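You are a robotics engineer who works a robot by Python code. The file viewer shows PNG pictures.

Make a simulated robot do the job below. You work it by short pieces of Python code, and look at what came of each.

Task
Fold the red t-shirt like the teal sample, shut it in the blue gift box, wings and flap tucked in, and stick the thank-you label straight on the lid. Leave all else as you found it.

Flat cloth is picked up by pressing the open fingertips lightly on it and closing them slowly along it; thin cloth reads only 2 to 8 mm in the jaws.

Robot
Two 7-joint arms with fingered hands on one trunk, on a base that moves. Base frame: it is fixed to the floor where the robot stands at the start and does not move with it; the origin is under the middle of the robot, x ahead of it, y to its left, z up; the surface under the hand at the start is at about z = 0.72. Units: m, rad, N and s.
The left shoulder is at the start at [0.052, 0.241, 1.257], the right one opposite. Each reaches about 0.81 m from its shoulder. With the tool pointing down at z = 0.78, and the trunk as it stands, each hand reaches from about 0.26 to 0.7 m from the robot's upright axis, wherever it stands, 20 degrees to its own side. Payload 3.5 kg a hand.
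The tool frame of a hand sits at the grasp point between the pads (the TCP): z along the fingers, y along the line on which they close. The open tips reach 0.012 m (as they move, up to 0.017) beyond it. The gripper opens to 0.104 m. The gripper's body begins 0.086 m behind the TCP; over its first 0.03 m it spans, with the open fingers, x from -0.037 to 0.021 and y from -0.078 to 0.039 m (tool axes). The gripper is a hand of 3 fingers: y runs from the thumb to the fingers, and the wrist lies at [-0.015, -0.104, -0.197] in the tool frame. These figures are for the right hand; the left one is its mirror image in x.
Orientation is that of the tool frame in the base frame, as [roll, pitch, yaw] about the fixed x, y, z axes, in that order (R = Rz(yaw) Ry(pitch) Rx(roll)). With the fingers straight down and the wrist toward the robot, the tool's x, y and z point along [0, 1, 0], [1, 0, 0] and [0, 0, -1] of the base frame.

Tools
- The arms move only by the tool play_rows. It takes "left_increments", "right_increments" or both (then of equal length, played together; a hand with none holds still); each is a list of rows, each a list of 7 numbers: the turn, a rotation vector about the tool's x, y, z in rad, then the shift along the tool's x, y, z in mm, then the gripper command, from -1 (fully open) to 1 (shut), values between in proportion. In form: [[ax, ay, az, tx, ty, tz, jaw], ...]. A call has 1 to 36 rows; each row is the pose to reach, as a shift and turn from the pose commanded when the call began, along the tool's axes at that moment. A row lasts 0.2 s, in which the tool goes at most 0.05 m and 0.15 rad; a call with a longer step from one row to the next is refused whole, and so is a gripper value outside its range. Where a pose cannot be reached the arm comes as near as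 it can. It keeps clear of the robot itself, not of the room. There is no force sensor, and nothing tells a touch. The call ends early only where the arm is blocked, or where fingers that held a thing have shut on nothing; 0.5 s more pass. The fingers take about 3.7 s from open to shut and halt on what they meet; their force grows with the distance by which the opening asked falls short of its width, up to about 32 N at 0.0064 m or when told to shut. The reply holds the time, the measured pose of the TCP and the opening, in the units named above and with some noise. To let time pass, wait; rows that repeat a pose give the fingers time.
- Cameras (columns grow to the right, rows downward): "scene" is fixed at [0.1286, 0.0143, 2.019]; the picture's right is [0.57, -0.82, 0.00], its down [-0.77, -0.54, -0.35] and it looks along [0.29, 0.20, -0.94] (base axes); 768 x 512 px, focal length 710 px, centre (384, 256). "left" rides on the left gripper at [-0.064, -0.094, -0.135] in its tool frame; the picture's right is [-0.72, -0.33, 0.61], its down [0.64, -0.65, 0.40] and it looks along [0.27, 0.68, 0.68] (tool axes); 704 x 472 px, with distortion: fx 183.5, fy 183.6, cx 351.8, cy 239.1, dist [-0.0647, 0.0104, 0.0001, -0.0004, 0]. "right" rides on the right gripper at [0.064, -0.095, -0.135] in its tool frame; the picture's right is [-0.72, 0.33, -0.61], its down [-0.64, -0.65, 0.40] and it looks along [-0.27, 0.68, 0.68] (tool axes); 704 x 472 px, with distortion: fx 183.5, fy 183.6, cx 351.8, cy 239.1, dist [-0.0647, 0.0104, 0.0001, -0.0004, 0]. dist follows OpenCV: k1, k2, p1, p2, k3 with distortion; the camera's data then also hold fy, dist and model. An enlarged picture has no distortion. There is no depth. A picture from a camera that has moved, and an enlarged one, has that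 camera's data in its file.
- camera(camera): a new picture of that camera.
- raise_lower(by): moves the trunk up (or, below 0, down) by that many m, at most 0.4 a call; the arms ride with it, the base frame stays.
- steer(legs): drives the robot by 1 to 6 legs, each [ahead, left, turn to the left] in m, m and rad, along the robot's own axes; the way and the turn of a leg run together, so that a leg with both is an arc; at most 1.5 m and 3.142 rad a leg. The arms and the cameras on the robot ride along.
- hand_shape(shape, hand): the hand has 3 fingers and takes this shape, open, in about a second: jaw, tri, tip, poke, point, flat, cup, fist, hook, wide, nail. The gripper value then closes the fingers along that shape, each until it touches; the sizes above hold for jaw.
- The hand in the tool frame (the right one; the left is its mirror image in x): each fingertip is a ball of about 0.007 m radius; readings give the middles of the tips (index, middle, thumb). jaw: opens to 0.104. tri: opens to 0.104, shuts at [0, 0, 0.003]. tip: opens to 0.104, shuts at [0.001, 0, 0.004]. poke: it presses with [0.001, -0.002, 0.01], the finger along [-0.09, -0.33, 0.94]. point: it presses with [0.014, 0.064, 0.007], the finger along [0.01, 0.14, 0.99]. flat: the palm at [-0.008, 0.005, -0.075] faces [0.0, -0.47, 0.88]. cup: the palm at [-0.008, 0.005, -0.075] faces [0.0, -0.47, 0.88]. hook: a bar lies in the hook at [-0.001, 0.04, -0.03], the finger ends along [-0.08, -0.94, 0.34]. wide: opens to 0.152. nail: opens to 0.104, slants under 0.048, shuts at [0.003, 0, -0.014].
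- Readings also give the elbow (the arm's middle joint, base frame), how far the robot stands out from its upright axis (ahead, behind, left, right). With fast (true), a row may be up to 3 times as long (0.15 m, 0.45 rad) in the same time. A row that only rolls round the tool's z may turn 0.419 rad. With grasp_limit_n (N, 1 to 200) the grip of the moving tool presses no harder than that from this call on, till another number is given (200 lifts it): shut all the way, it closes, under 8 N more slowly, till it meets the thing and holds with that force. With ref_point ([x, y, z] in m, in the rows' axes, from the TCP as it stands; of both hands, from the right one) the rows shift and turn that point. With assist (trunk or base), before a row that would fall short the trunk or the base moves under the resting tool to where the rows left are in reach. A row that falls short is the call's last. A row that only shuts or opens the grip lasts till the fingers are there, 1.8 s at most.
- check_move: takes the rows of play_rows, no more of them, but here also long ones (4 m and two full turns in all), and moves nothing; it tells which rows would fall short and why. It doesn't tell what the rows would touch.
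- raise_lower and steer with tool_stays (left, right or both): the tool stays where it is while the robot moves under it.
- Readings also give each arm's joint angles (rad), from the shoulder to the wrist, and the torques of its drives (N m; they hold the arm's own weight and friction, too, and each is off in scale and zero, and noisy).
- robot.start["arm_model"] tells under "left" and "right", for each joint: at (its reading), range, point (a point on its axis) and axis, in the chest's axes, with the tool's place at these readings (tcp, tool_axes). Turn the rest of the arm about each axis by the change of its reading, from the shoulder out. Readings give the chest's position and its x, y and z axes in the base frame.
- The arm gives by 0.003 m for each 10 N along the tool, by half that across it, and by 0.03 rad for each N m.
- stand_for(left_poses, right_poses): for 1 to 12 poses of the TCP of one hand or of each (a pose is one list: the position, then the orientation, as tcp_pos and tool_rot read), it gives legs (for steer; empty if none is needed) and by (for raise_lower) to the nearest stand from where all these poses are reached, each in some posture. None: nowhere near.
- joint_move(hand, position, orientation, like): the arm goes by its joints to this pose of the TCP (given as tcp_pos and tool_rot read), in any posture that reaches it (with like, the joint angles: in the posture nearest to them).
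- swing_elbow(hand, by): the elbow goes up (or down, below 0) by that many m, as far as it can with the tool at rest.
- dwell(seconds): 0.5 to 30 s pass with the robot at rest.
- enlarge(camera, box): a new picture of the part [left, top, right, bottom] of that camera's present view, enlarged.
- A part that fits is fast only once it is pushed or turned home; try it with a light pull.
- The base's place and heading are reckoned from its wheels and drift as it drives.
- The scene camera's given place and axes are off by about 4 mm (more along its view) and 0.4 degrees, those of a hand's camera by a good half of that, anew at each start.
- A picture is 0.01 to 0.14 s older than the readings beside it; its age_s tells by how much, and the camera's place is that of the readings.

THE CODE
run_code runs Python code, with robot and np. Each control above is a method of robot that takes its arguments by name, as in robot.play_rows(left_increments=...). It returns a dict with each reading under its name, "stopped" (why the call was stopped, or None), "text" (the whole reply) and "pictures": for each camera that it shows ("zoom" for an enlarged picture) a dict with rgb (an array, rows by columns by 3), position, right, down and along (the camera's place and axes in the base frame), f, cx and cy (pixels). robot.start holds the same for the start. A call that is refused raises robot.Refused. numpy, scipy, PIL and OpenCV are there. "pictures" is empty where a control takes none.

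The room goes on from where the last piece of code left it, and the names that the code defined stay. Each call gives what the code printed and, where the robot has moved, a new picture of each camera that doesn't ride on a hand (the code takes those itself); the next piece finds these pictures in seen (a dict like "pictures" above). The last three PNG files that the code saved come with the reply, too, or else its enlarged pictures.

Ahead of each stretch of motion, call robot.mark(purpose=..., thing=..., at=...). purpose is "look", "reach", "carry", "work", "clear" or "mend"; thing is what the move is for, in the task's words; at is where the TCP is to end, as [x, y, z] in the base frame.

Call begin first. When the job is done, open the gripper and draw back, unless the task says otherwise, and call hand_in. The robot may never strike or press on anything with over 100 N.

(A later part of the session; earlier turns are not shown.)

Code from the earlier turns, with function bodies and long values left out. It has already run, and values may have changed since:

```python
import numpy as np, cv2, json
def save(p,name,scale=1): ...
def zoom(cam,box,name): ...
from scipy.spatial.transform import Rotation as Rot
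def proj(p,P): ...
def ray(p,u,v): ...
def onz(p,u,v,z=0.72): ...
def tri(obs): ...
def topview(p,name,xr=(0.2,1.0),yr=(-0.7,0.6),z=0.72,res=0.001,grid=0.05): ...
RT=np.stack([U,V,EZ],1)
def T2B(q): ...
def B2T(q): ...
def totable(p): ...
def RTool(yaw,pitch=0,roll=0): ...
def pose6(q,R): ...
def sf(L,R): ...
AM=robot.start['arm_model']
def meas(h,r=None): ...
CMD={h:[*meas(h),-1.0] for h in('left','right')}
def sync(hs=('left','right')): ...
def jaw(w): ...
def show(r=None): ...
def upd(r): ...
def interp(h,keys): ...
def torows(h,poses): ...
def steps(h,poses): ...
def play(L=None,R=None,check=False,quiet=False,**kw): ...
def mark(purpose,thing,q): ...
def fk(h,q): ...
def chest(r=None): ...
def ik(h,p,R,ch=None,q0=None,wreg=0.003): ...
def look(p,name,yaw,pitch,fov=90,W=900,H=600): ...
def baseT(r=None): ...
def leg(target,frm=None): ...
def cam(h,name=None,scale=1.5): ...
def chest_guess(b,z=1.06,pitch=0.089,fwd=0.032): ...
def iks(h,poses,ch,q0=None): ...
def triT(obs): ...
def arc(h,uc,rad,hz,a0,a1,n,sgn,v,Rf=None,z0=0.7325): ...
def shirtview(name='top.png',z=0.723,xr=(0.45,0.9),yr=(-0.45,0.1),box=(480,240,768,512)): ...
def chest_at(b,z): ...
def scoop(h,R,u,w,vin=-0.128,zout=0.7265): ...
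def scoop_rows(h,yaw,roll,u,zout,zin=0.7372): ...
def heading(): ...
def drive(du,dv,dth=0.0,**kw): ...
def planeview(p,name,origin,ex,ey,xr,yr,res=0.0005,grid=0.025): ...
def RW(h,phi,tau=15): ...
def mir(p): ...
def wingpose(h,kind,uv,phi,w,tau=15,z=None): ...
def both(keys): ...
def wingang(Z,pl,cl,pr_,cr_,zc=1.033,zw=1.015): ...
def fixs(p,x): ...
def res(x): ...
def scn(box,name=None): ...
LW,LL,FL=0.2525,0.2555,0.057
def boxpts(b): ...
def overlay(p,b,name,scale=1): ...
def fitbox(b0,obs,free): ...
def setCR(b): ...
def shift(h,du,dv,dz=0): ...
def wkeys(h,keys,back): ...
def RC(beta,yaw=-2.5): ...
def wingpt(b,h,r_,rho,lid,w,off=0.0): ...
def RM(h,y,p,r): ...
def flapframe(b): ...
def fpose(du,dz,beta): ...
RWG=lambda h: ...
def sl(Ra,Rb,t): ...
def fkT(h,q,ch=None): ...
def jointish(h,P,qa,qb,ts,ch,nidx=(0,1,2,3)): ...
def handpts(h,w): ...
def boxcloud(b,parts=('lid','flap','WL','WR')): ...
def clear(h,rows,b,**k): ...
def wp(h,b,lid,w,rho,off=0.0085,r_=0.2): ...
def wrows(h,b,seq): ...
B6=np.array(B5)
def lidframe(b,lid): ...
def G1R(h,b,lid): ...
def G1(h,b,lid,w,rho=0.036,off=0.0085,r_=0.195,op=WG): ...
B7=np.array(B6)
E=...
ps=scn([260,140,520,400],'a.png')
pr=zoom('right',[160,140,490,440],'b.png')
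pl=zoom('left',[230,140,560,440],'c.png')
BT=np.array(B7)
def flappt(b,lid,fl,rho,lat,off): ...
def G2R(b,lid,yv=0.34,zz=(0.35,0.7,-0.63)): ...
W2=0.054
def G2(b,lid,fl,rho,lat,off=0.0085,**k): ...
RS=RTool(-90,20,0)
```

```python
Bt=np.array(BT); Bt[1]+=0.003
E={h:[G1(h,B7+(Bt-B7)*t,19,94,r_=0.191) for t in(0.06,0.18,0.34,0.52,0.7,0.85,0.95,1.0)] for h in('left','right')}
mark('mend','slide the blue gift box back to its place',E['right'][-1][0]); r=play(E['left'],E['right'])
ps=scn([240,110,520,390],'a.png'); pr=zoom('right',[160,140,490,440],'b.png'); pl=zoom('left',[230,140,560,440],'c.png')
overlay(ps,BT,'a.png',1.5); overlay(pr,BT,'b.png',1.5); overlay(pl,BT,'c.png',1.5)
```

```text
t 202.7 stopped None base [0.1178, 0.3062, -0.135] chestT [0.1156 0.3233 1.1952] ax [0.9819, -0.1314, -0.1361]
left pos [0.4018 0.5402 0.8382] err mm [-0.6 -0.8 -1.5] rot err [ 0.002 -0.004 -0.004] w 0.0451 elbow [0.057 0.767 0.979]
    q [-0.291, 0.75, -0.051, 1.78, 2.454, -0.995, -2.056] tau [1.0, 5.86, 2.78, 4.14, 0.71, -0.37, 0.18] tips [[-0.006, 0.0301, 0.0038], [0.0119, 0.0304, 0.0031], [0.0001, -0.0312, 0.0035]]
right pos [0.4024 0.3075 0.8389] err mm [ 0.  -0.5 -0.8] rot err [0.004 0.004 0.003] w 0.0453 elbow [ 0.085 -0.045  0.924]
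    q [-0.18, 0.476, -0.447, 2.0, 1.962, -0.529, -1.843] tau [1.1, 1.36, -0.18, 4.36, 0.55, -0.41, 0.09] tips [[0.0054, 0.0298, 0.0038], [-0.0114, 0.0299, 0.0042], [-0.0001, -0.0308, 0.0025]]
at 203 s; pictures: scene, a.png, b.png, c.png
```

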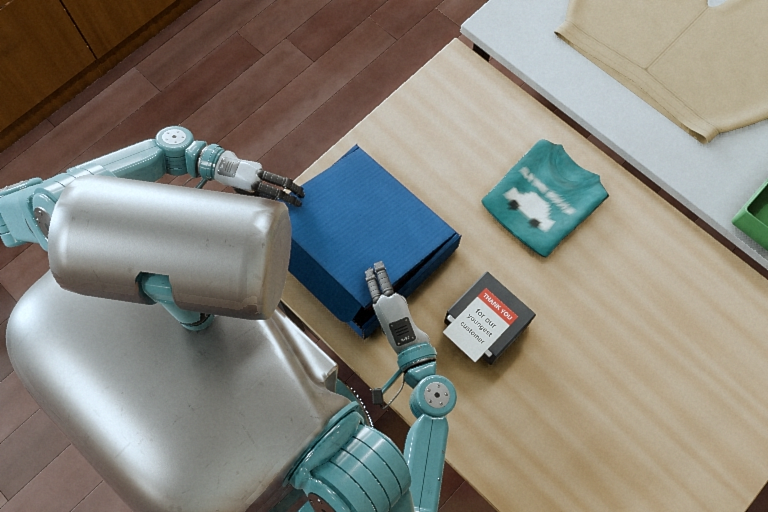

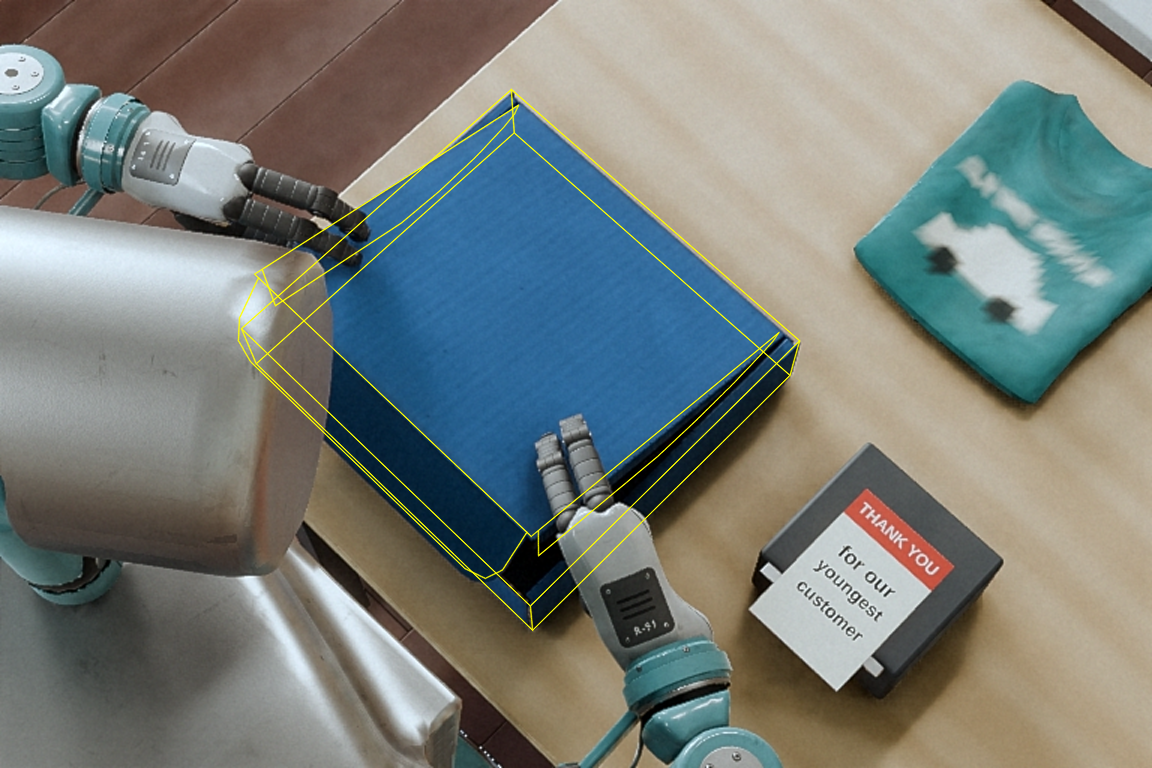

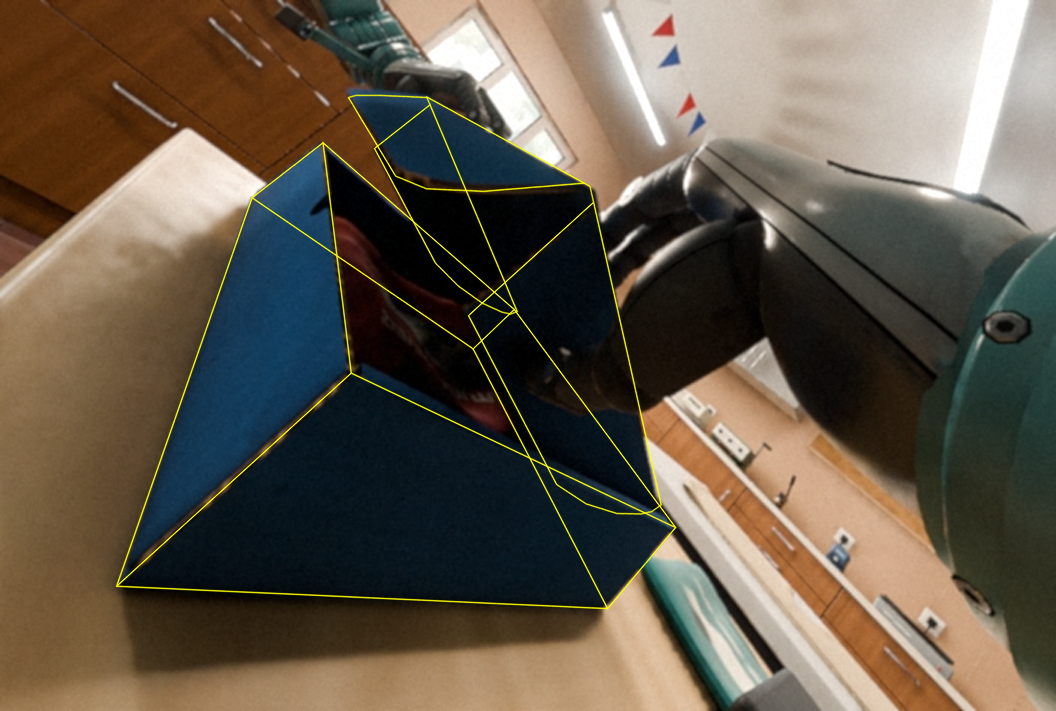

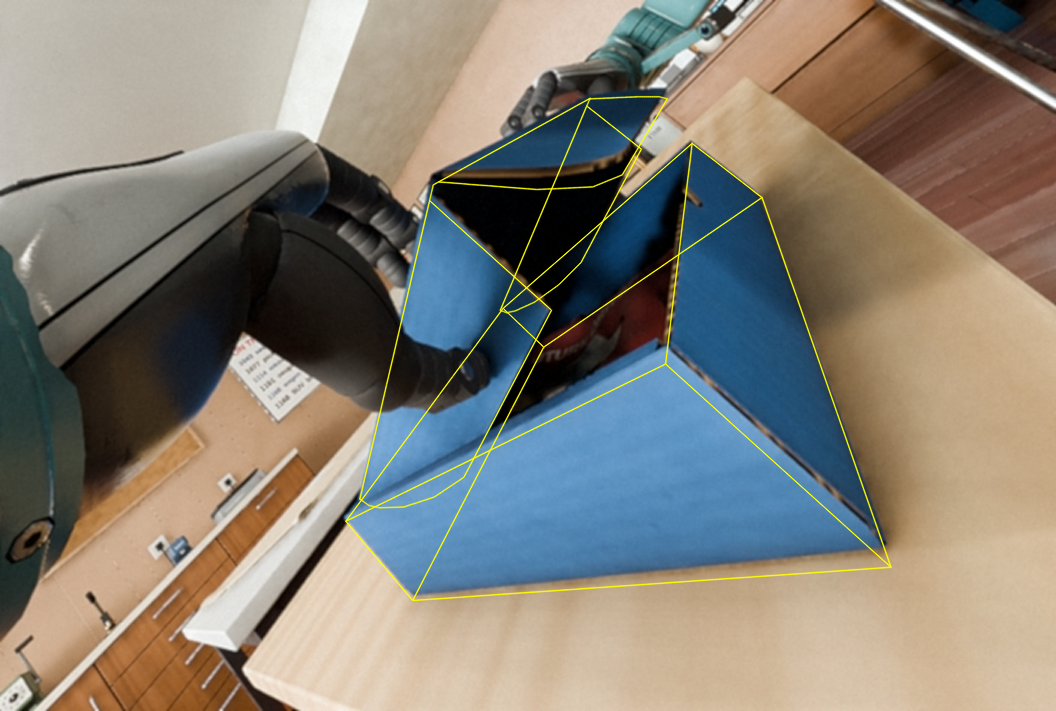

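```python
BT[3:7]=[19,86,86,68]
KW=dict(yv=0.25,zz=(0.2,0.88,-0.45))
e,n,Y,o=lidframe(BT,19)
for fl,rho,off in((68,0.038,0.014),(68,0.038,0.0085),(85,0.036,0.0085),(102,0.034,0.0085)):
    p,R,j=G2(BT,19,fl,rho,-0.088,off,**KW); P=p+handpts('right',W2)@R.T-o
    print(fl,'(r,n,Y) index',np.round([P[0]@e,P[0]@n,P[0]@Y],3),'middle',np.round([P[15]@e,P[15]@n,P[15]@Y],3),'thumb',np.round([P[30]@e,P[30]@n,P[30]@Y],3))
pG,RG,jG=G2(BT,19,68,0.036,-0.088,0.014,**KW)
p0,R0,_=CMD['right']
Rr=interp('right',[(2,p0-Y*0.013,None,None),(6,pG-Y*0.058-e*0.018-n*0.002,sl(R0,RG,0.6),jG),(8,pG-Y*0.045+e*0.001-n*0.001,sl(R0,RG,0.85),None),(11,pG,RG,None)])
print(clear('right',Rr,BT))
pl0,Rl0,_=CMD['left']
pS=np.array([BT[0]+0.0025+0.0075+0.006,0.405,0.765])
RS=RTool(-85,20,0)
L=interp('left',[(2,pl0+Y*0.013,None,None),(6,pl0+Y*0.014,None,None),(9,pl0+[0.035,0.008,0.03],sl(Rl0,RS,0.3),None),(14,[0.575,0.445,0.845],sl(Rl0,RS,0.9),jaw(0.03)),(17,pS+[0.008,0.005,0.04],RS,None),(20,pS,RS,None)])
print(clear('left',L,BT)); P=pS+handpts('left',0.03)@RS.T; print(np.round(P[[0,4,9,14,15,30,34,39]],3))
c=play(L,Rr,check=True)
```

```text
68 (r,n,Y) index [ 0.24  -0.02  -0.067] middle [ 0.228 -0.011 -0.074] thumb [ 0.283  0.03  -0.088]
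68 (r,n,Y) index [ 0.235 -0.018 -0.067] middle [ 0.222 -0.009 -0.074] thumb [ 0.278  0.032 -0.088]
85 (r,n,Y) index [ 0.224 -0.015 -0.067] middle [ 0.212 -0.006 -0.074] thumb [ 0.267  0.035 -0.088]
102 (r,n,Y) index [ 0.214 -0.015 -0.067] middle [ 0.202 -0.006 -0.074] thumb [ 0.257  0.035 -0.088]
[-1  1  5 11 14 15 12  8  4  5  4]
[ 1  1  1  1  1  1  9 14 14 10 14 22 28 31 27 20 19 16 13  7]
[[0.603 0.382 0.769]
 [0.604 0.375 0.783]
 [0.604 0.374 0.811]
 [0.602 0.396 0.845]
 [0.62  0.384 0.769]
 [0.605 0.425 0.754]
 [0.604 0.441 0.771]
 [0.602 0.461 0.803]]
left max step [0.042 0.081] rows 20
right max step [0.019 0.152] rows 20
every row is in reach
left fingertips at the last pose, as now bent (base frame): [[0.655, 0.273, 0.769], [0.673, 0.272, 0.769], [0.666, 0.33, 0.749]]
right fingertips at the last pose, as now bent (base frame): [[0.42, 0.29, 0.882], [0.427, 0.281, 0.869], [0.368, 0.279, 0.852]]
at 203 s; pictures: scene
```

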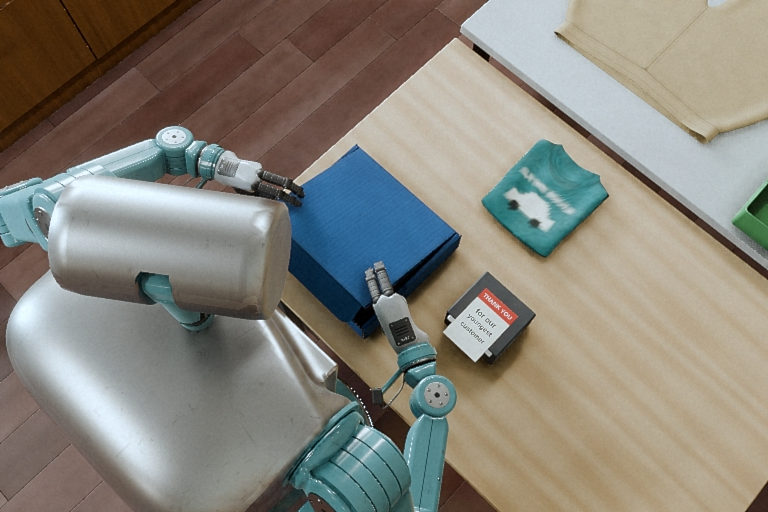

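```python
Rr=interp('right',[(2,p0-Y*0.013,None,None),(7,pG-Y*0.058-e*0.018-n*0.001,sl(R0,RG,0.62),jG),(9,pG-Y*0.045+e*0.002,sl(R0,RG,0.86),None),(12,pG+e*0.001,RG,None)])
L=interp('left',[(2,pl0+Y*0.013,None,None),(7,pl0+Y*0.014,None,None),(10,pl0+[0.035,0.008,0.03],sl(Rl0,RS,0.3),None),(15,[0.575,0.445,0.845],sl(Rl0,RS,0.9),jaw(0.03)),(18,pS+[0.008,0.005,0.04],RS,None),(21,pS,RS,None)])
c=play(L,Rr,check=True)
if 'every row is in reach' in c['text']:
    mark('reach','front flap of the blue gift box',pG); r=play(L,Rr)
    ps=scn([240,110,520,390],'a.png'); pr=zoom('right',[160,140,490,440],'b.png'); pl=cam('left','c.png')
    overlay(ps,BT,'a.png',1.5); overlay(pr,BT,'b.png',1.5); overlay(pl,BT,'c.png',1.5)
```

```text
left max step [0.042 0.081] rows 21
right max step [0.019 0.125] rows 21
every row is in reach
left fingertips at the last pose, as now bent (base frame): [[0.655, 0.273, 0.769], [0.673, 0.272, 0.769], [0.666, 0.33, 0.749]]
right fingertips at the last pose, as now bent (base frame): [[0.419, 0.29, 0.882], [0.426, 0.281, 0.869], [0.367, 0.279, 0.852]]
t 207.4 stopped None base [0.1178, 0.3062, -0.135] chestT [0.1156 0.3234 1.1952] ax [0.9819, -0.1314, -0.1362]
left pos [0.6066 0.4039 0.7627] err mm [-0.4 -1.1 -2.3] rot err [-0.004 -0.001 -0.003] w 0.0301 elbow [0.348 0.635 0.995]
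    q [0.913, 0.284, -0.829, 0.824, 1.775, -1.11, -1.55] tau [12.1, 0.42, 2.95, 3.72, 0.61, 0.06, 0.14] tips [[-0.006, 0.0226, 0.0034], [0.0104, 0.0227, 0.0042], [-0.0003, -0.023, 0.0031]]
right pos [0.3441 0.3398 0.8665] err mm [-0.2  0.  -1.2] rot err [0.002 0.002 0.002] w 0.0533 elbow [ 0.155 -0.117  0.965]
    q [0.108, 0.806, -1.066, 2.22, 2.234, 0.192, -1.016] tau [1.48, 2.71, 1.74, 4.92, -0.2, -0.23, -0.07] tips [[0.0063, 0.0333, 0.004], [-0.011, 0.0339, 0.0045], [0.0001, -0.0347, 0.003]]
at 207 s; pictures: scene, a.png, b.png, c.png
```

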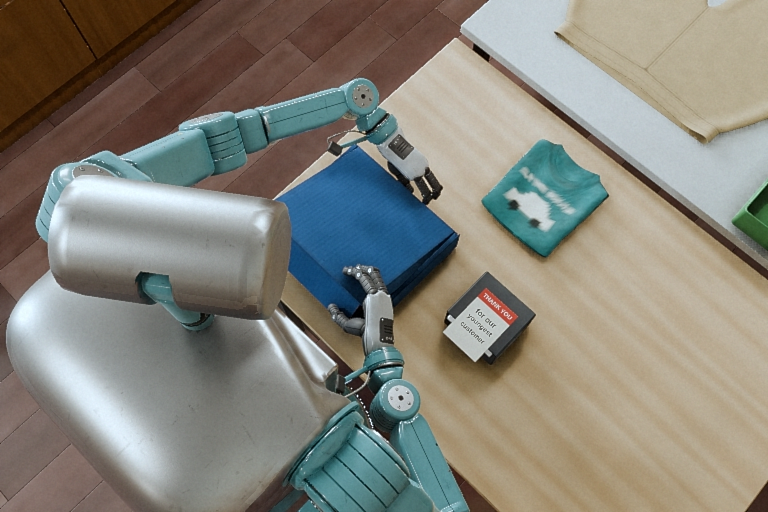

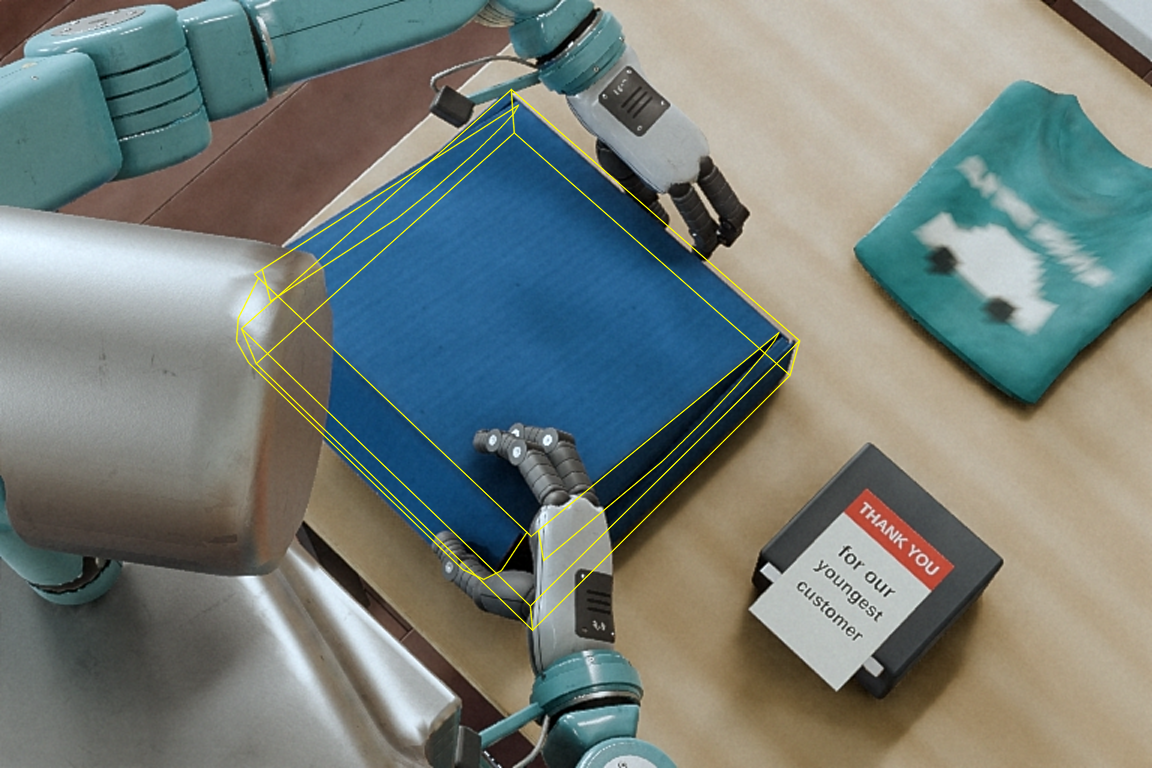

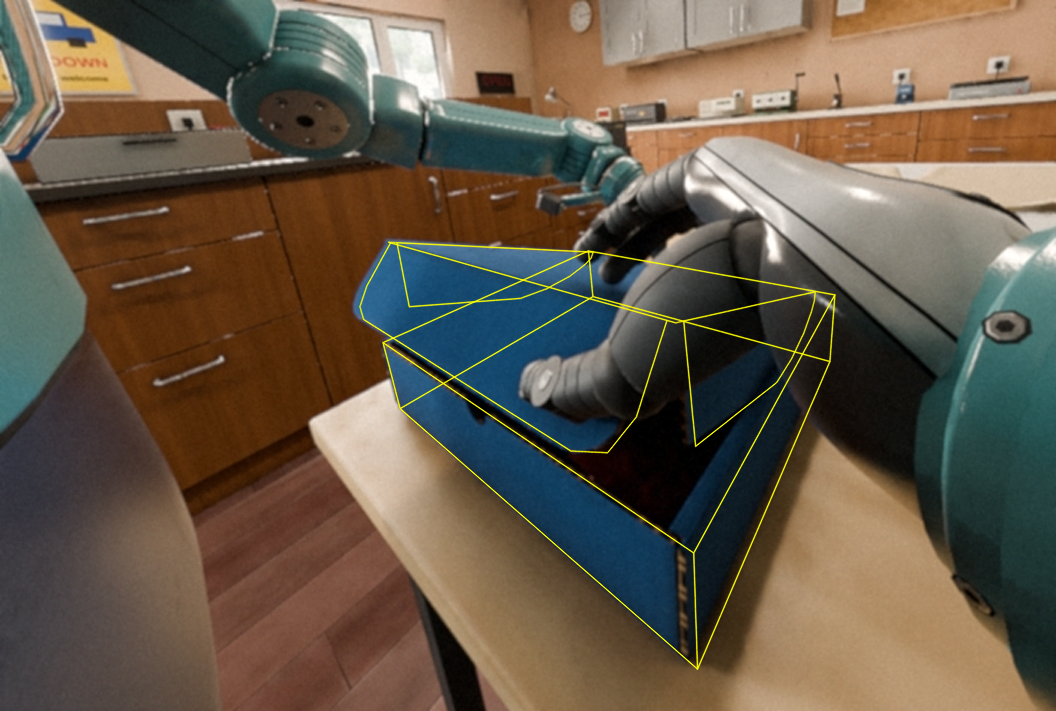

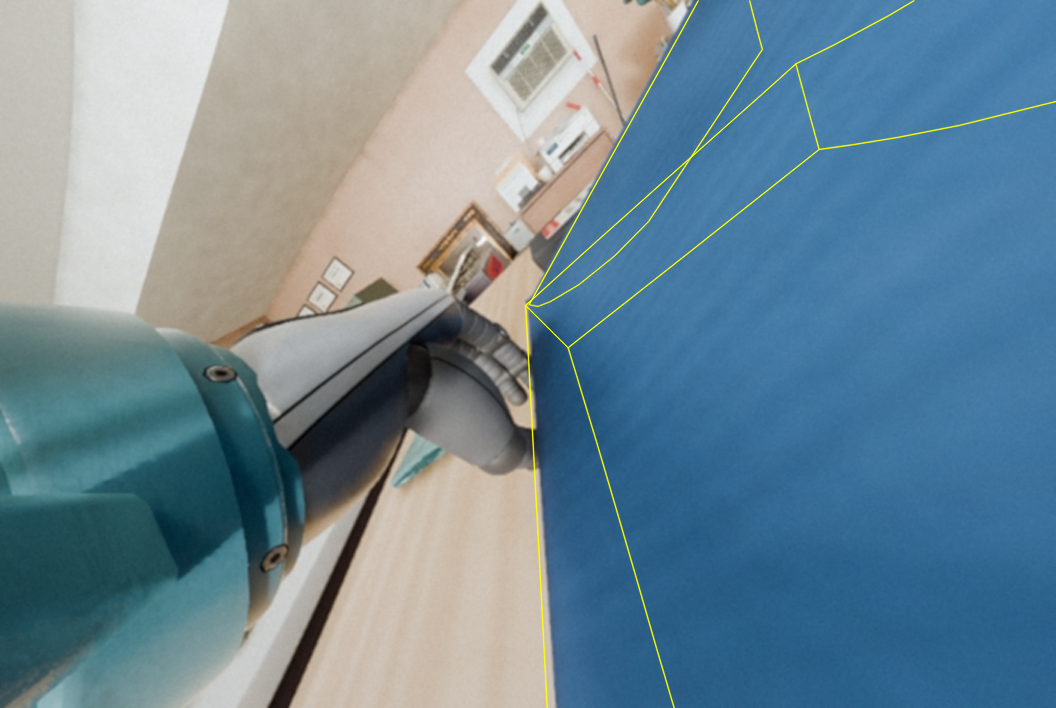

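```python
Rr=[G2(BT,l,f,rho,-0.088,off,**KW) for l,f,rho,off in((19,68,0.036,0.0085),(19,78,0.035,0.0085),(18.5,89,0.034,0.008),(17.5,99,0.033,0.007),(16,105,0.0325,0.006),(15.3,106,0.0325,0.006))]
mark('work','tuck the front flap of the blue gift box',Rr[-1][0]); r=play(None,Rr)
b=np.array(BT); b[3]=15.3; b[6]=104
pr=zoom('right',[230,200,490,420],'b.png'); save(pr,'a.png',1.5); overlay(pr,b,'b.png',1.5)
```

```text
t 209.0 stopped None base [0.1178, 0.3062, -0.135] chestT [0.1151 0.3237 1.1952] ax [0.982, -0.1314, -0.1358]
left pos [0.6068 0.4042 0.7634] err mm [-0.2 -0.8 -1.6] rot err [-0.006 -0.002 -0.003] w 0.0291 elbow [0.348 0.635 0.996]
    q [0.916, 0.283, -0.827, 0.817, 1.777, -1.114, -1.552] tau [11.5, -0.69, 2.58, 3.47, 0.86, -0.49, 0.15] tips [[-0.006, 0.0226, 0.0034], [0.0104, 0.0227, 0.0042], [0.0014, -0.0228, 0.0035]]
right pos [0.3671 0.3396 0.8391] err mm [-0.7 -0.2  0.2] rot err [ 0.     0.004 -0.002] w 0.0454 elbow [ 0.122 -0.084  0.941]
    q [-0.04, 0.654, -0.826, 2.059, 2.101, -0.049, -1.019] tau [0.98, 2.17, 2.38, 2.23, -0.1, 0.55, -0.15] tips [[0.0055, 0.0229, 0.0037], [-0.0096, 0.0336, 0.0046], [0.0013, -0.0297, 0.0032]]
at 209 s; pictures: scene, a.png, b.png
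```

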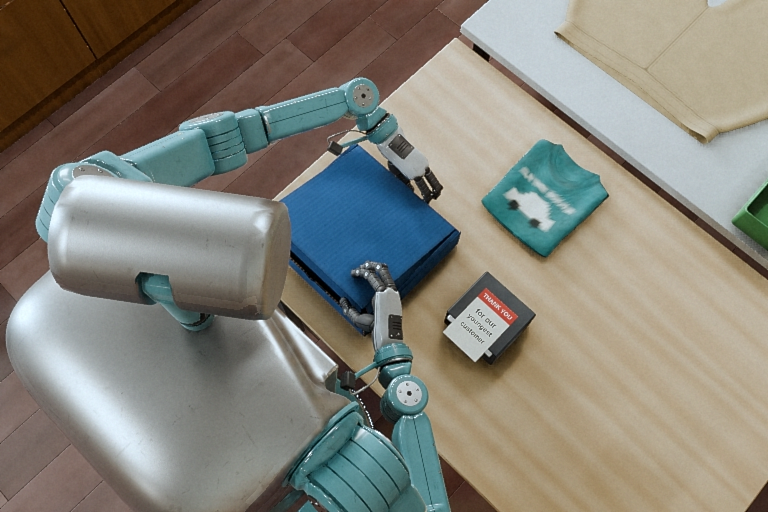

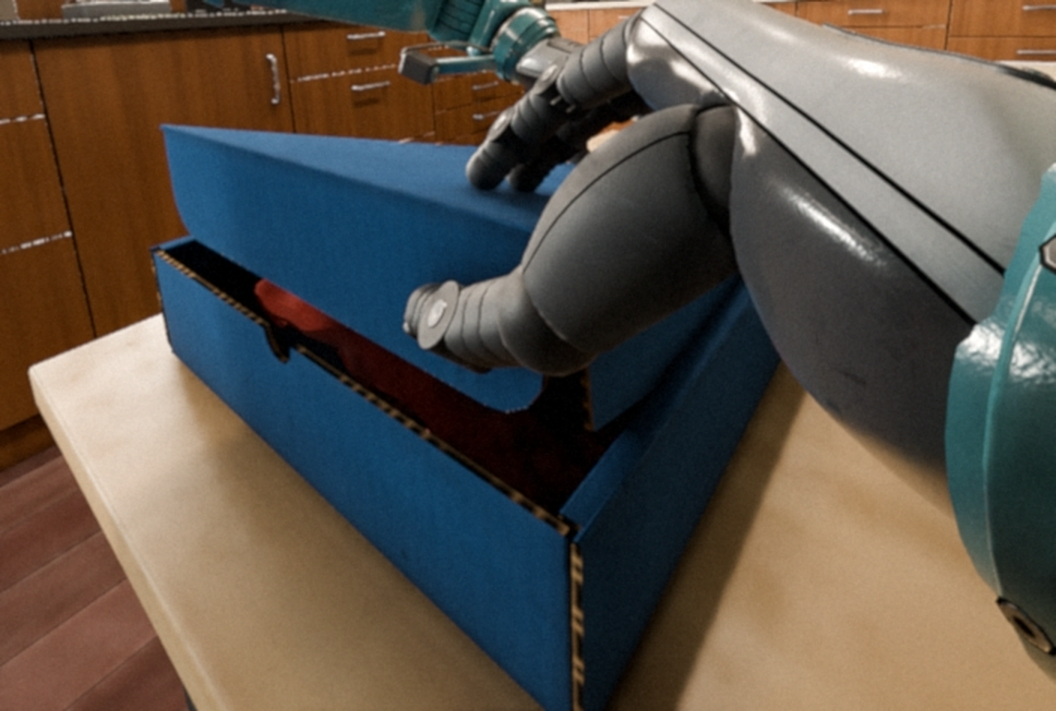

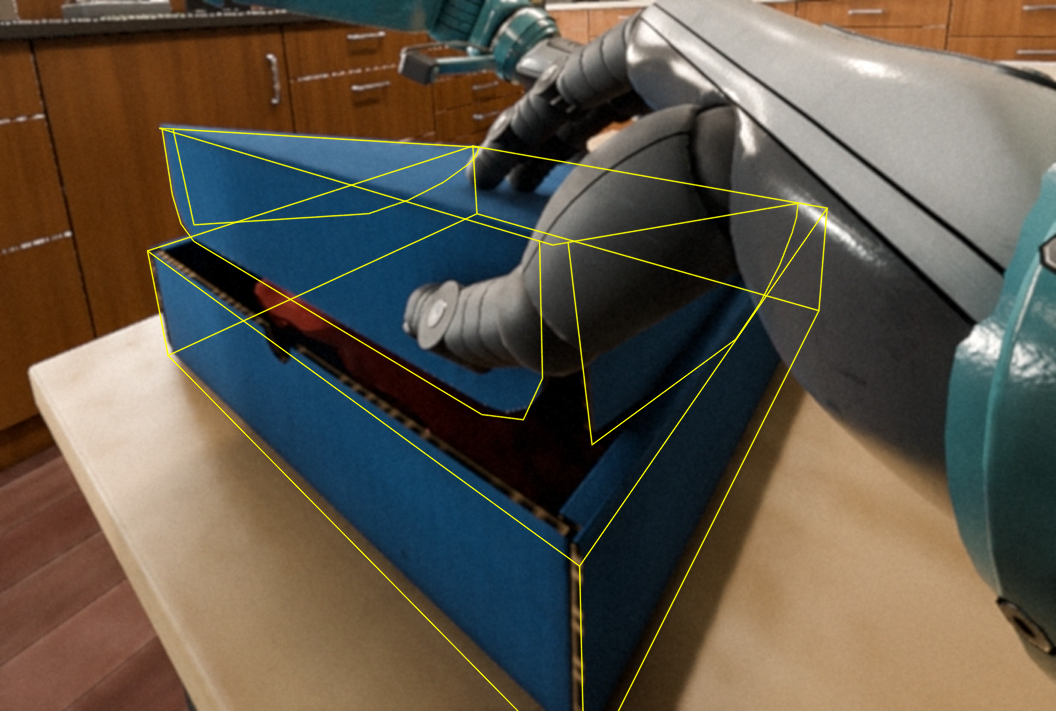

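```python
BT[0]=0.594
Rr=[G2(BT,l,f,rho,-0.088,off,**KW) for l,f,rho,off in((14.2,104,0.0325,0.0075),(12.6,104,0.0325,0.0075),(11.2,103,0.0325,0.0075),(10.6,100,0.0325,0.008))]
print(np.round([x[0]-CMD['right'][0] for x in Rr],4))
r=play(None,Rr)
b=np.array(BT); b[3]=11; b[6]=99
pr=zoom('right',[230,200,490,420],'b.png'); save(pr,'a.png',1.5); overlay(pr,b,'b.png',1.5)
```

```text
[[-0.0006  0.     -0.0041]
 [-0.0019  0.     -0.0104]
 [-0.0034  0.     -0.0159]
 [-0.006   0.     -0.018 ]]
t 210.3 stopped None base [0.1178, 0.3062, -0.135] chestT [0.1156 0.3235 1.1952] ax [0.9819, -0.1314, -0.1362]
left pos [0.607  0.404  0.7631] err mm [ 0.  -1.  -1.9] rot err [-0.004 -0.002 -0.003] w 0.0301 elbow [0.348 0.635 0.996]
    q [0.916, 0.284, -0.829, 0.819, 1.777, -1.114, -1.55] tau [10.94, -0.02, 2.64, 3.88, 0.78, -0.41, 0.19] tips [[-0.006, 0.0226, 0.0034], [0.0104, 0.0227, 0.0042], [0.0001, -0.0224, 0.003]]
right pos [0.3622 0.3395 0.8206] err mm [ 0.4 -0.3 -0.3] rot err [-0.    -0.004  0.006] w 0.0506 elbow [ 0.076 -0.048  0.927]
    q [-0.206, 0.497, -0.63, 1.979, 2.073, -0.244, -1.199] tau [0.55, 1.56, 0.74, 4.32, 0.04, 0.18, -0.1] tips [[0.0055, 0.0282, 0.004], [-0.0107, 0.0332, 0.0048], [0.0012, -0.0347, 0.0042]]
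at 210 s; pictures: scene, a.png, b.png
```

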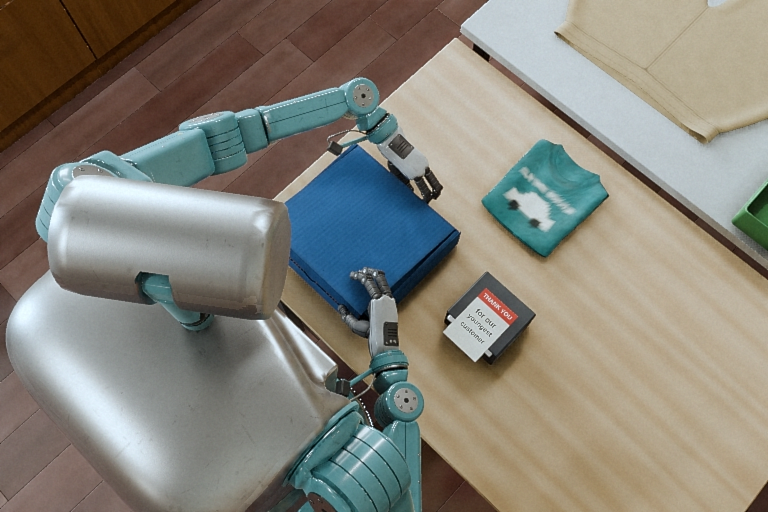

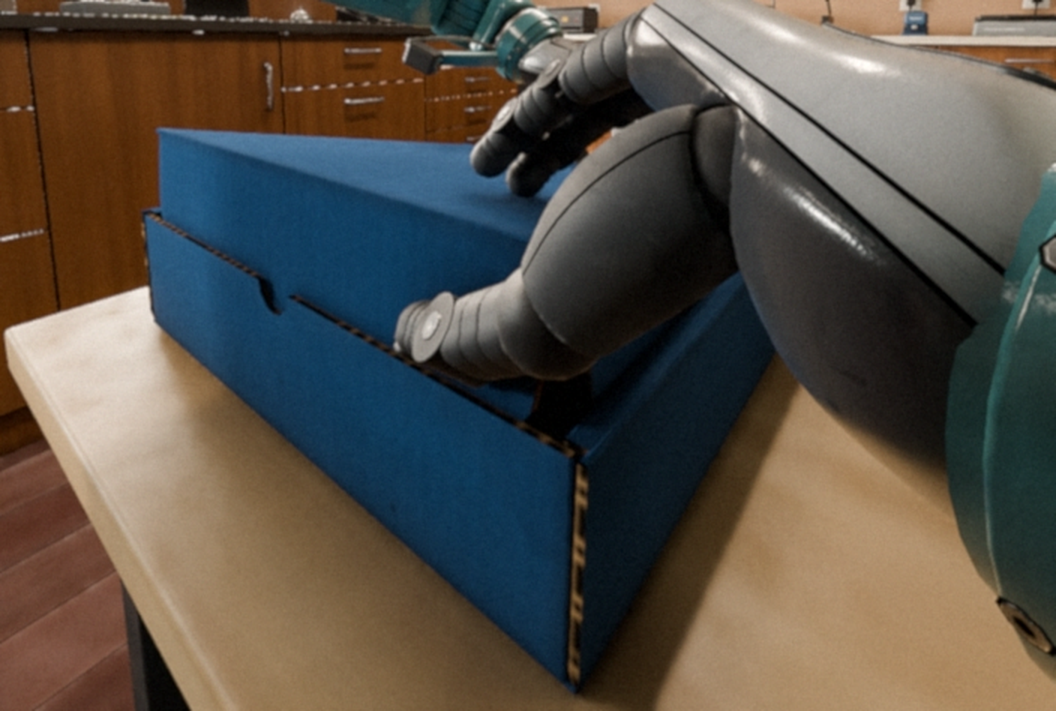

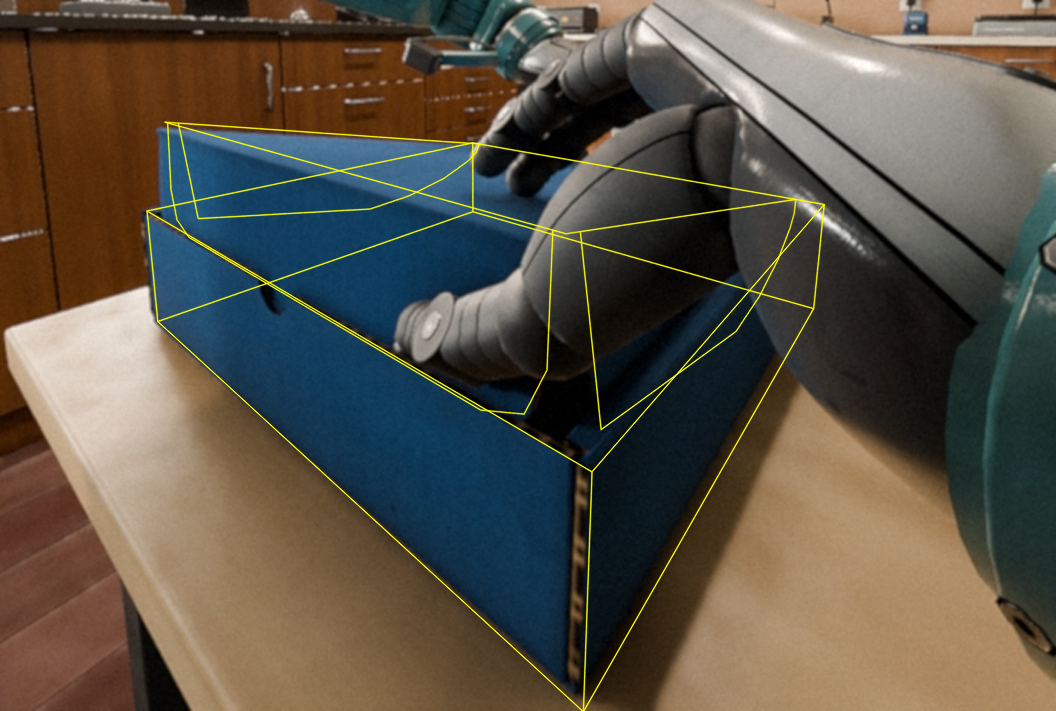

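```python
MT=np.array([-0.0107,0.0338,0.0046])
p0,R0,j0=CMD['right']; m0=p0+R0@MT; e,n,Y,o=lidframe(BT,10.4); print('middle tip (r,n,Y)',np.round([(m0-o)@e,(m0-o)@n,(m0-o)@Y],4))
rm,lat=(m0-o)@e,(m0-o)@Y
def presspose(lid,phi):
    e,n,Y,o=lidframe(BT,lid); R=Rot.from_rotvec(Y*np.radians(phi)).as_matrix()@R0
    return o+e*rm-n*0.0085+Y*lat-R@MT,R,j0
Rr=[presspose(*x) for x in((10.3,6),(9.8,13),(8.6,19),(6.6,21),(4.4,21),(2.3,21),(0.5,21),(-0.7,21),(-1.3,21))]
print(np.round([x[0]+x[1]@[0,-0.0345,0.003] for x in Rr],3))
P=Rr[-1][0]+handpts('right',W2)@Rr[-1][1].T; print(np.round(P[[0,15,30,34,39]],3))
L=interp('left',[(3,None,None,None),(6,pS+[0.008,0.003,0.035],None,None),(9,pS+[-0.01,0.02,0.085],None,None)])
c=play(L,Rr,check=True)
```

```text
middle tip (r,n,Y) [ 0.2032 -0.0074 -0.0738]
[[0.332 0.334 0.808]
 [0.329 0.334 0.814]
 [0.327 0.334 0.817]
 [0.326 0.334 0.812]
 [0.325 0.334 0.805]
 [0.324 0.334 0.797]
 [0.323 0.334 0.791]
 [0.323 0.334 0.786]
 [0.323 0.334 0.784]]
[[0.386 0.355 0.804]
 [0.392 0.347 0.79 ]
 [0.323 0.334 0.784]
 [0.319 0.314 0.793]
 [0.322 0.281 0.811]]
left max step [0.022 0.   ] rows 9
right max step [0.008 0.122] rows 9
every row is in reach
left fingertips at the last pose, as now bent (base frame): [[0.65, 0.302, 0.851], [0.666, 0.301, 0.851], [0.659, 0.344, 0.837]]
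right fingertips at the last pose, as now bent (base frame): [[0.433, 0.287, 0.802], [0.441, 0.28, 0.789], [0.372, 0.278, 0.784]]
at 210 s; pictures: scene
```

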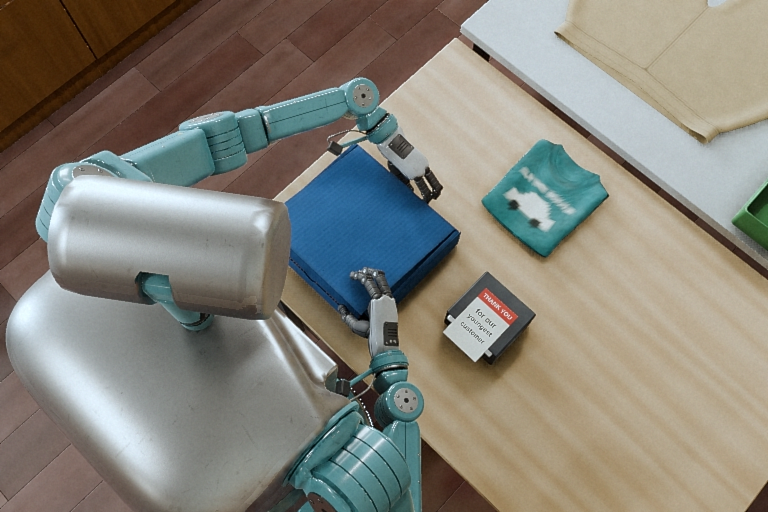

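```python
Rr=[presspose(*x) for x in((10.3,6),(9.8,13),(8.6,20),(6.6,25),(4.4,26),(2.3,26),(0.5,26),(-0.7,26),(-1.2,26))]
mark('work','press the lid of the blue gift box shut',Rr[-1][0]); r=play(L,Rr)
b=np.array(BT); b[3]=0; b[6]=90
pr=zoom('right',[210,170,490,420],'b.png'); save(pr,'a.png',1.5); overlay(pr,b,'b.png',1.5); ps=scn([260,120,500,360],'c.png'); save(ps,'c.png',1.5)
```

```text
t 212.6 stopped None base [0.1178, 0.3061, -0.135] chestT [0.1159 0.3233 1.1944] ax [0.9818, -0.1314, -0.1368]
left pos [0.5965 0.4236 0.8472] err mm [-0.5 -1.4 -2.8] rot err [-0.004 -0.001 -0.005] w 0.029 elbow [0.337 0.693 1.013]
    q [0.935, 0.489, -0.843, 1.225, 1.775, -1.129, -1.244] tau [11.75, 1.61, 4.4, 3.44, 0.72, 0.19, 0.1] tips [[-0.006, 0.0226, 0.0034], [0.0104, 0.0227, 0.0042], [0.0006, -0.0215, 0.0031]]
right pos [0.3578 0.3394 0.7976] err mm [ 1.3 -0.4  0.7] rot err [-0.003 -0.003 -0.   ] w 0.0538 elbow [ 0.192 -0.107  0.961]
    q [0.284, 0.773, -1.216, 1.998, 2.372, 0.148, -0.801] tau [1.1, 2.92, 0.64, 3.03, -0.1, -0.22, -0.14] tips [[0.0064, 0.0328, 0.0045], [-0.0108, 0.0343, 0.0044], [0.0005, -0.0349, 0.0028]]
at 213 s; pictures: scene, a.png, b.png, c.png
```

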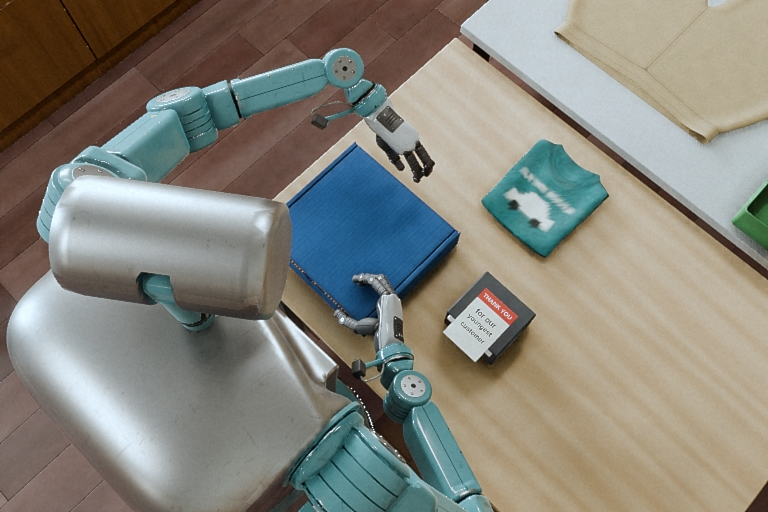

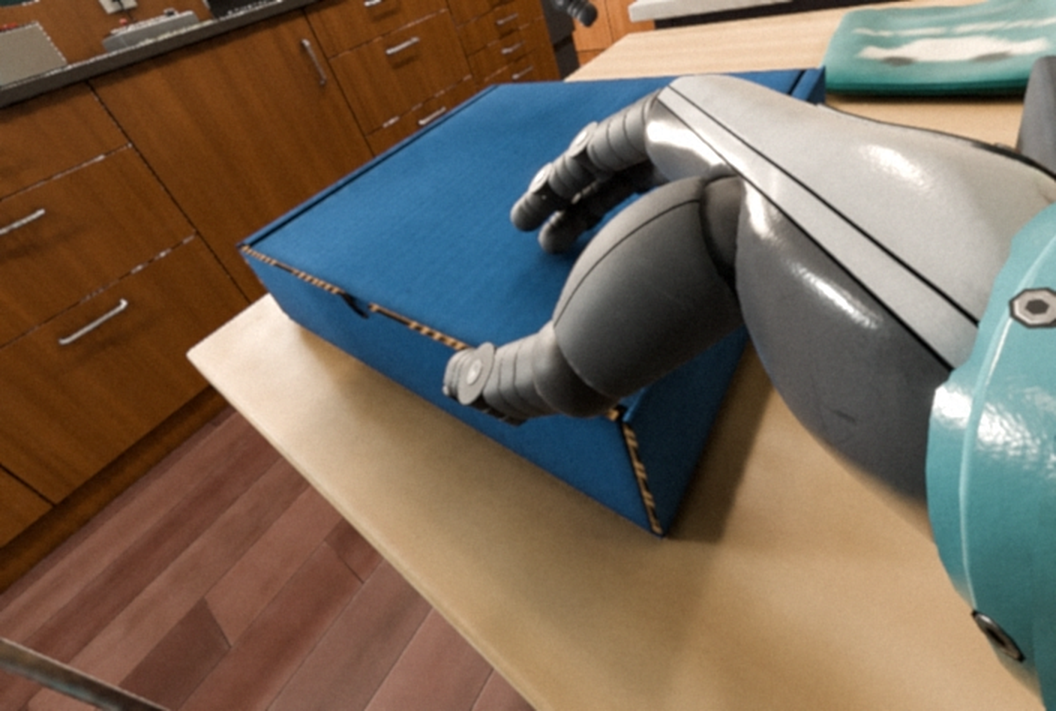

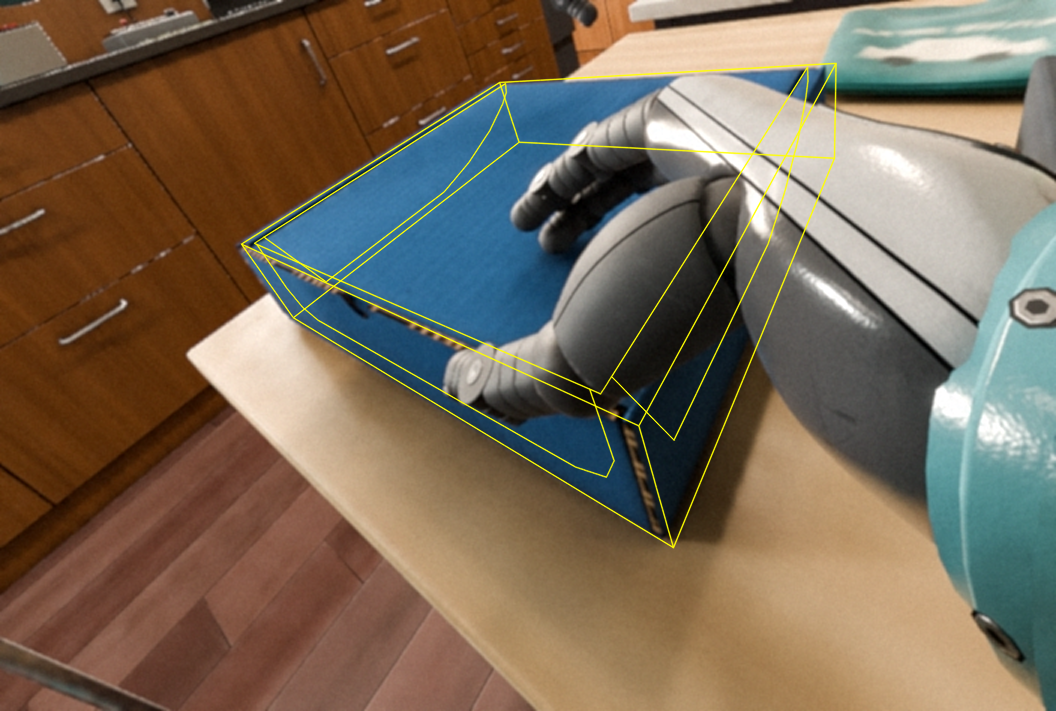

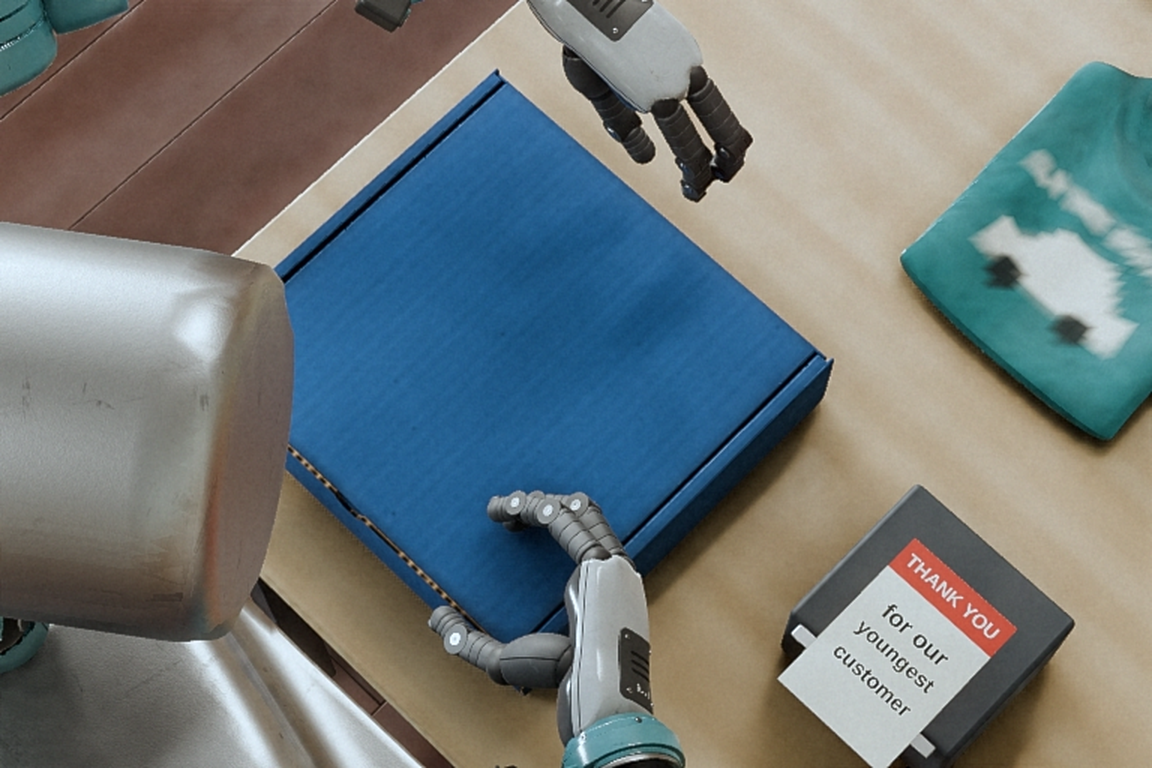

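```python
def RU(beta,yaw=0): return RTool(yaw+180,-(90-beta),0)   # thumb on top
print(np.round(RU(10),2))
rng=np.random.default_rng(0)
def allik(h,p,R,ch,n=25):
    lo,hi=np.array(AM[h]['range']).T; S=[]
    for i in range(n):
        q,e,er,el=ik(h,p,R,ch,lo+(hi-lo)*rng.uniform(0.1,0.9,7),wreg=0.0005)
        if e<0.002 and er<0.01: S.append((np.minimum(q-lo,hi-q).min(),q,el))
    S.sort(key=lambda s:-s[0]); return S
ch=chest()
for nm,p,R in(('pickU',[0.437,0.14,0.80],RU(5)),('placeU',[0.42,0.42,0.82],RU(25)),('pickD',[0.437,0.14,0.80],RC(25,0)),('placeD',[0.42,0.42,0.815],RC(28,0))):
  for cn,c_ in(('here',ch),('back',chest_at([-0.10,0.33,0.0],1.195))):
    S=allik('right',np.array(p),R,c_,12); print(nm,cn,len(S),[(round(s[0],2),np.round(s[1],2).tolist(),np.round(s[2],2).tolist()) for s in S[:2]])
def pose6(p,R): return list(T2B(p))+list(Rot.from_matrix(RT@R).as_euler('xyz'))
for nm,P in(('U',[([0.437,0.14,0.80],RU(5)),([0.39,0.14,0.80],RU(5)),([0.42,0.42,0.82],RU(25)),([0.38,0.42,0.82],RU(25))]),('D',[([0.437,0.14,0.80],RC(25,0)),([0.39,0.14,0.80],RC(25,0)),([0.42,0.42,0.815],RC(28,0)),([0.38,0.42,0.815],RC(28,0))])):
    print(nm,robot.stand_for(right_poses=[pose6(np.array(p),R) for p,R in P])['text'])
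ps=scn([430,260,550,380],'a.png')
```

```text
[[-0.   -0.17  0.98]
 [-1.    0.   -0.  ]
 [ 0.   -0.98 -0.17]]
pickU here 7 [(np.float64(0.25), [0.57, 0.83, -1.62, 2.26, -0.45, -1.48, -1.46], [0.24, -0.12, 0.99]), (np.float64(0.25), [0.3, 0.81, -1.32, 2.26, -0.5, -1.39, -1.64], [0.19, -0.11, 0.97])]
pickU back 3 [(np.float64(0.65), [0.35, 0.51, -0.78, 1.86, -0.16, -1.09, -2.18], [0.05, -0.04, 0.93]), (np.float64(0.3), [0.11, 0.14, -0.34, 1.86, -0.2, -1.0, -2.7], [-0.01, 0.06, 0.89])]
placeU here 7 [(np.float64(0.2), [1.18, -0.2, -1.87, 1.7, -2.54, 1.7, 2.03], [0.39, 0.18, 1.04]), (np.float64(0.13), [0.24, -0.27, -1.13, 1.7, 2.66, 1.76, 1.02], [0.18, 0.19, 0.91])]
placeU back 10 [(np.float64(0.23), [1.27, -0.17, -1.72, 1.24, -2.46, 1.36, 1.59], [0.24, 0.17, 1.06]), (np.float64(0.23), [1.28, -0.17, -1.74, 1.24, 0.69, -1.35, -1.54], [0.24, 0.17, 1.07])]
pickD here 11 [(np.float64(0.63), [-0.47, 0.23, -0.35, 1.77, 0.63, 0.78, -0.6], [-0.0, 0.02, 0.93]), (np.float64(0.63), [0.03, 0.7, -1.18, 1.77, -1.76, -1.38, 2.13], [0.13, -0.09, 0.94])]
pickD back 9 [(np.float64(0.7), [0.17, 0.41, -0.71, 1.45, -1.91, -0.83, 2.3], [0.0, -0.01, 0.91]), (np.float64(0.47), [0.9, 0.59, -1.91, 1.45, -1.12, -1.53, 2.35], [0.15, -0.06, 0.99])]
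placeD here 8 [(np.float64(0.32), [0.25, -0.08, -1.49, 1.29, -1.63, -1.53, 1.77], [0.18, 0.14, 0.9]), (np.float64(0.31), [0.18, -0.09, -1.4, 1.29, -1.73, -1.46, 1.78], [0.16, 0.14, 0.89])]
placeD back 8 [(np.float64(0.24), [0.59, -0.17, -1.42, 0.97, -1.38, -1.32, 1.96], [0.1, 0.17, 0.93]), (np.float64(0.23), [0.55, -0.17, -1.34, 0.97, -1.46, -1.28, 1.96], [0.1, 0.17, 0.93])]
U legs: [[-0.075, 0.0, 0.0]]
by: 0.0
D legs: [[0.0, 0.075, 0.0]]
by: 0.0
at 213 s; pictures: scene, a.png
```

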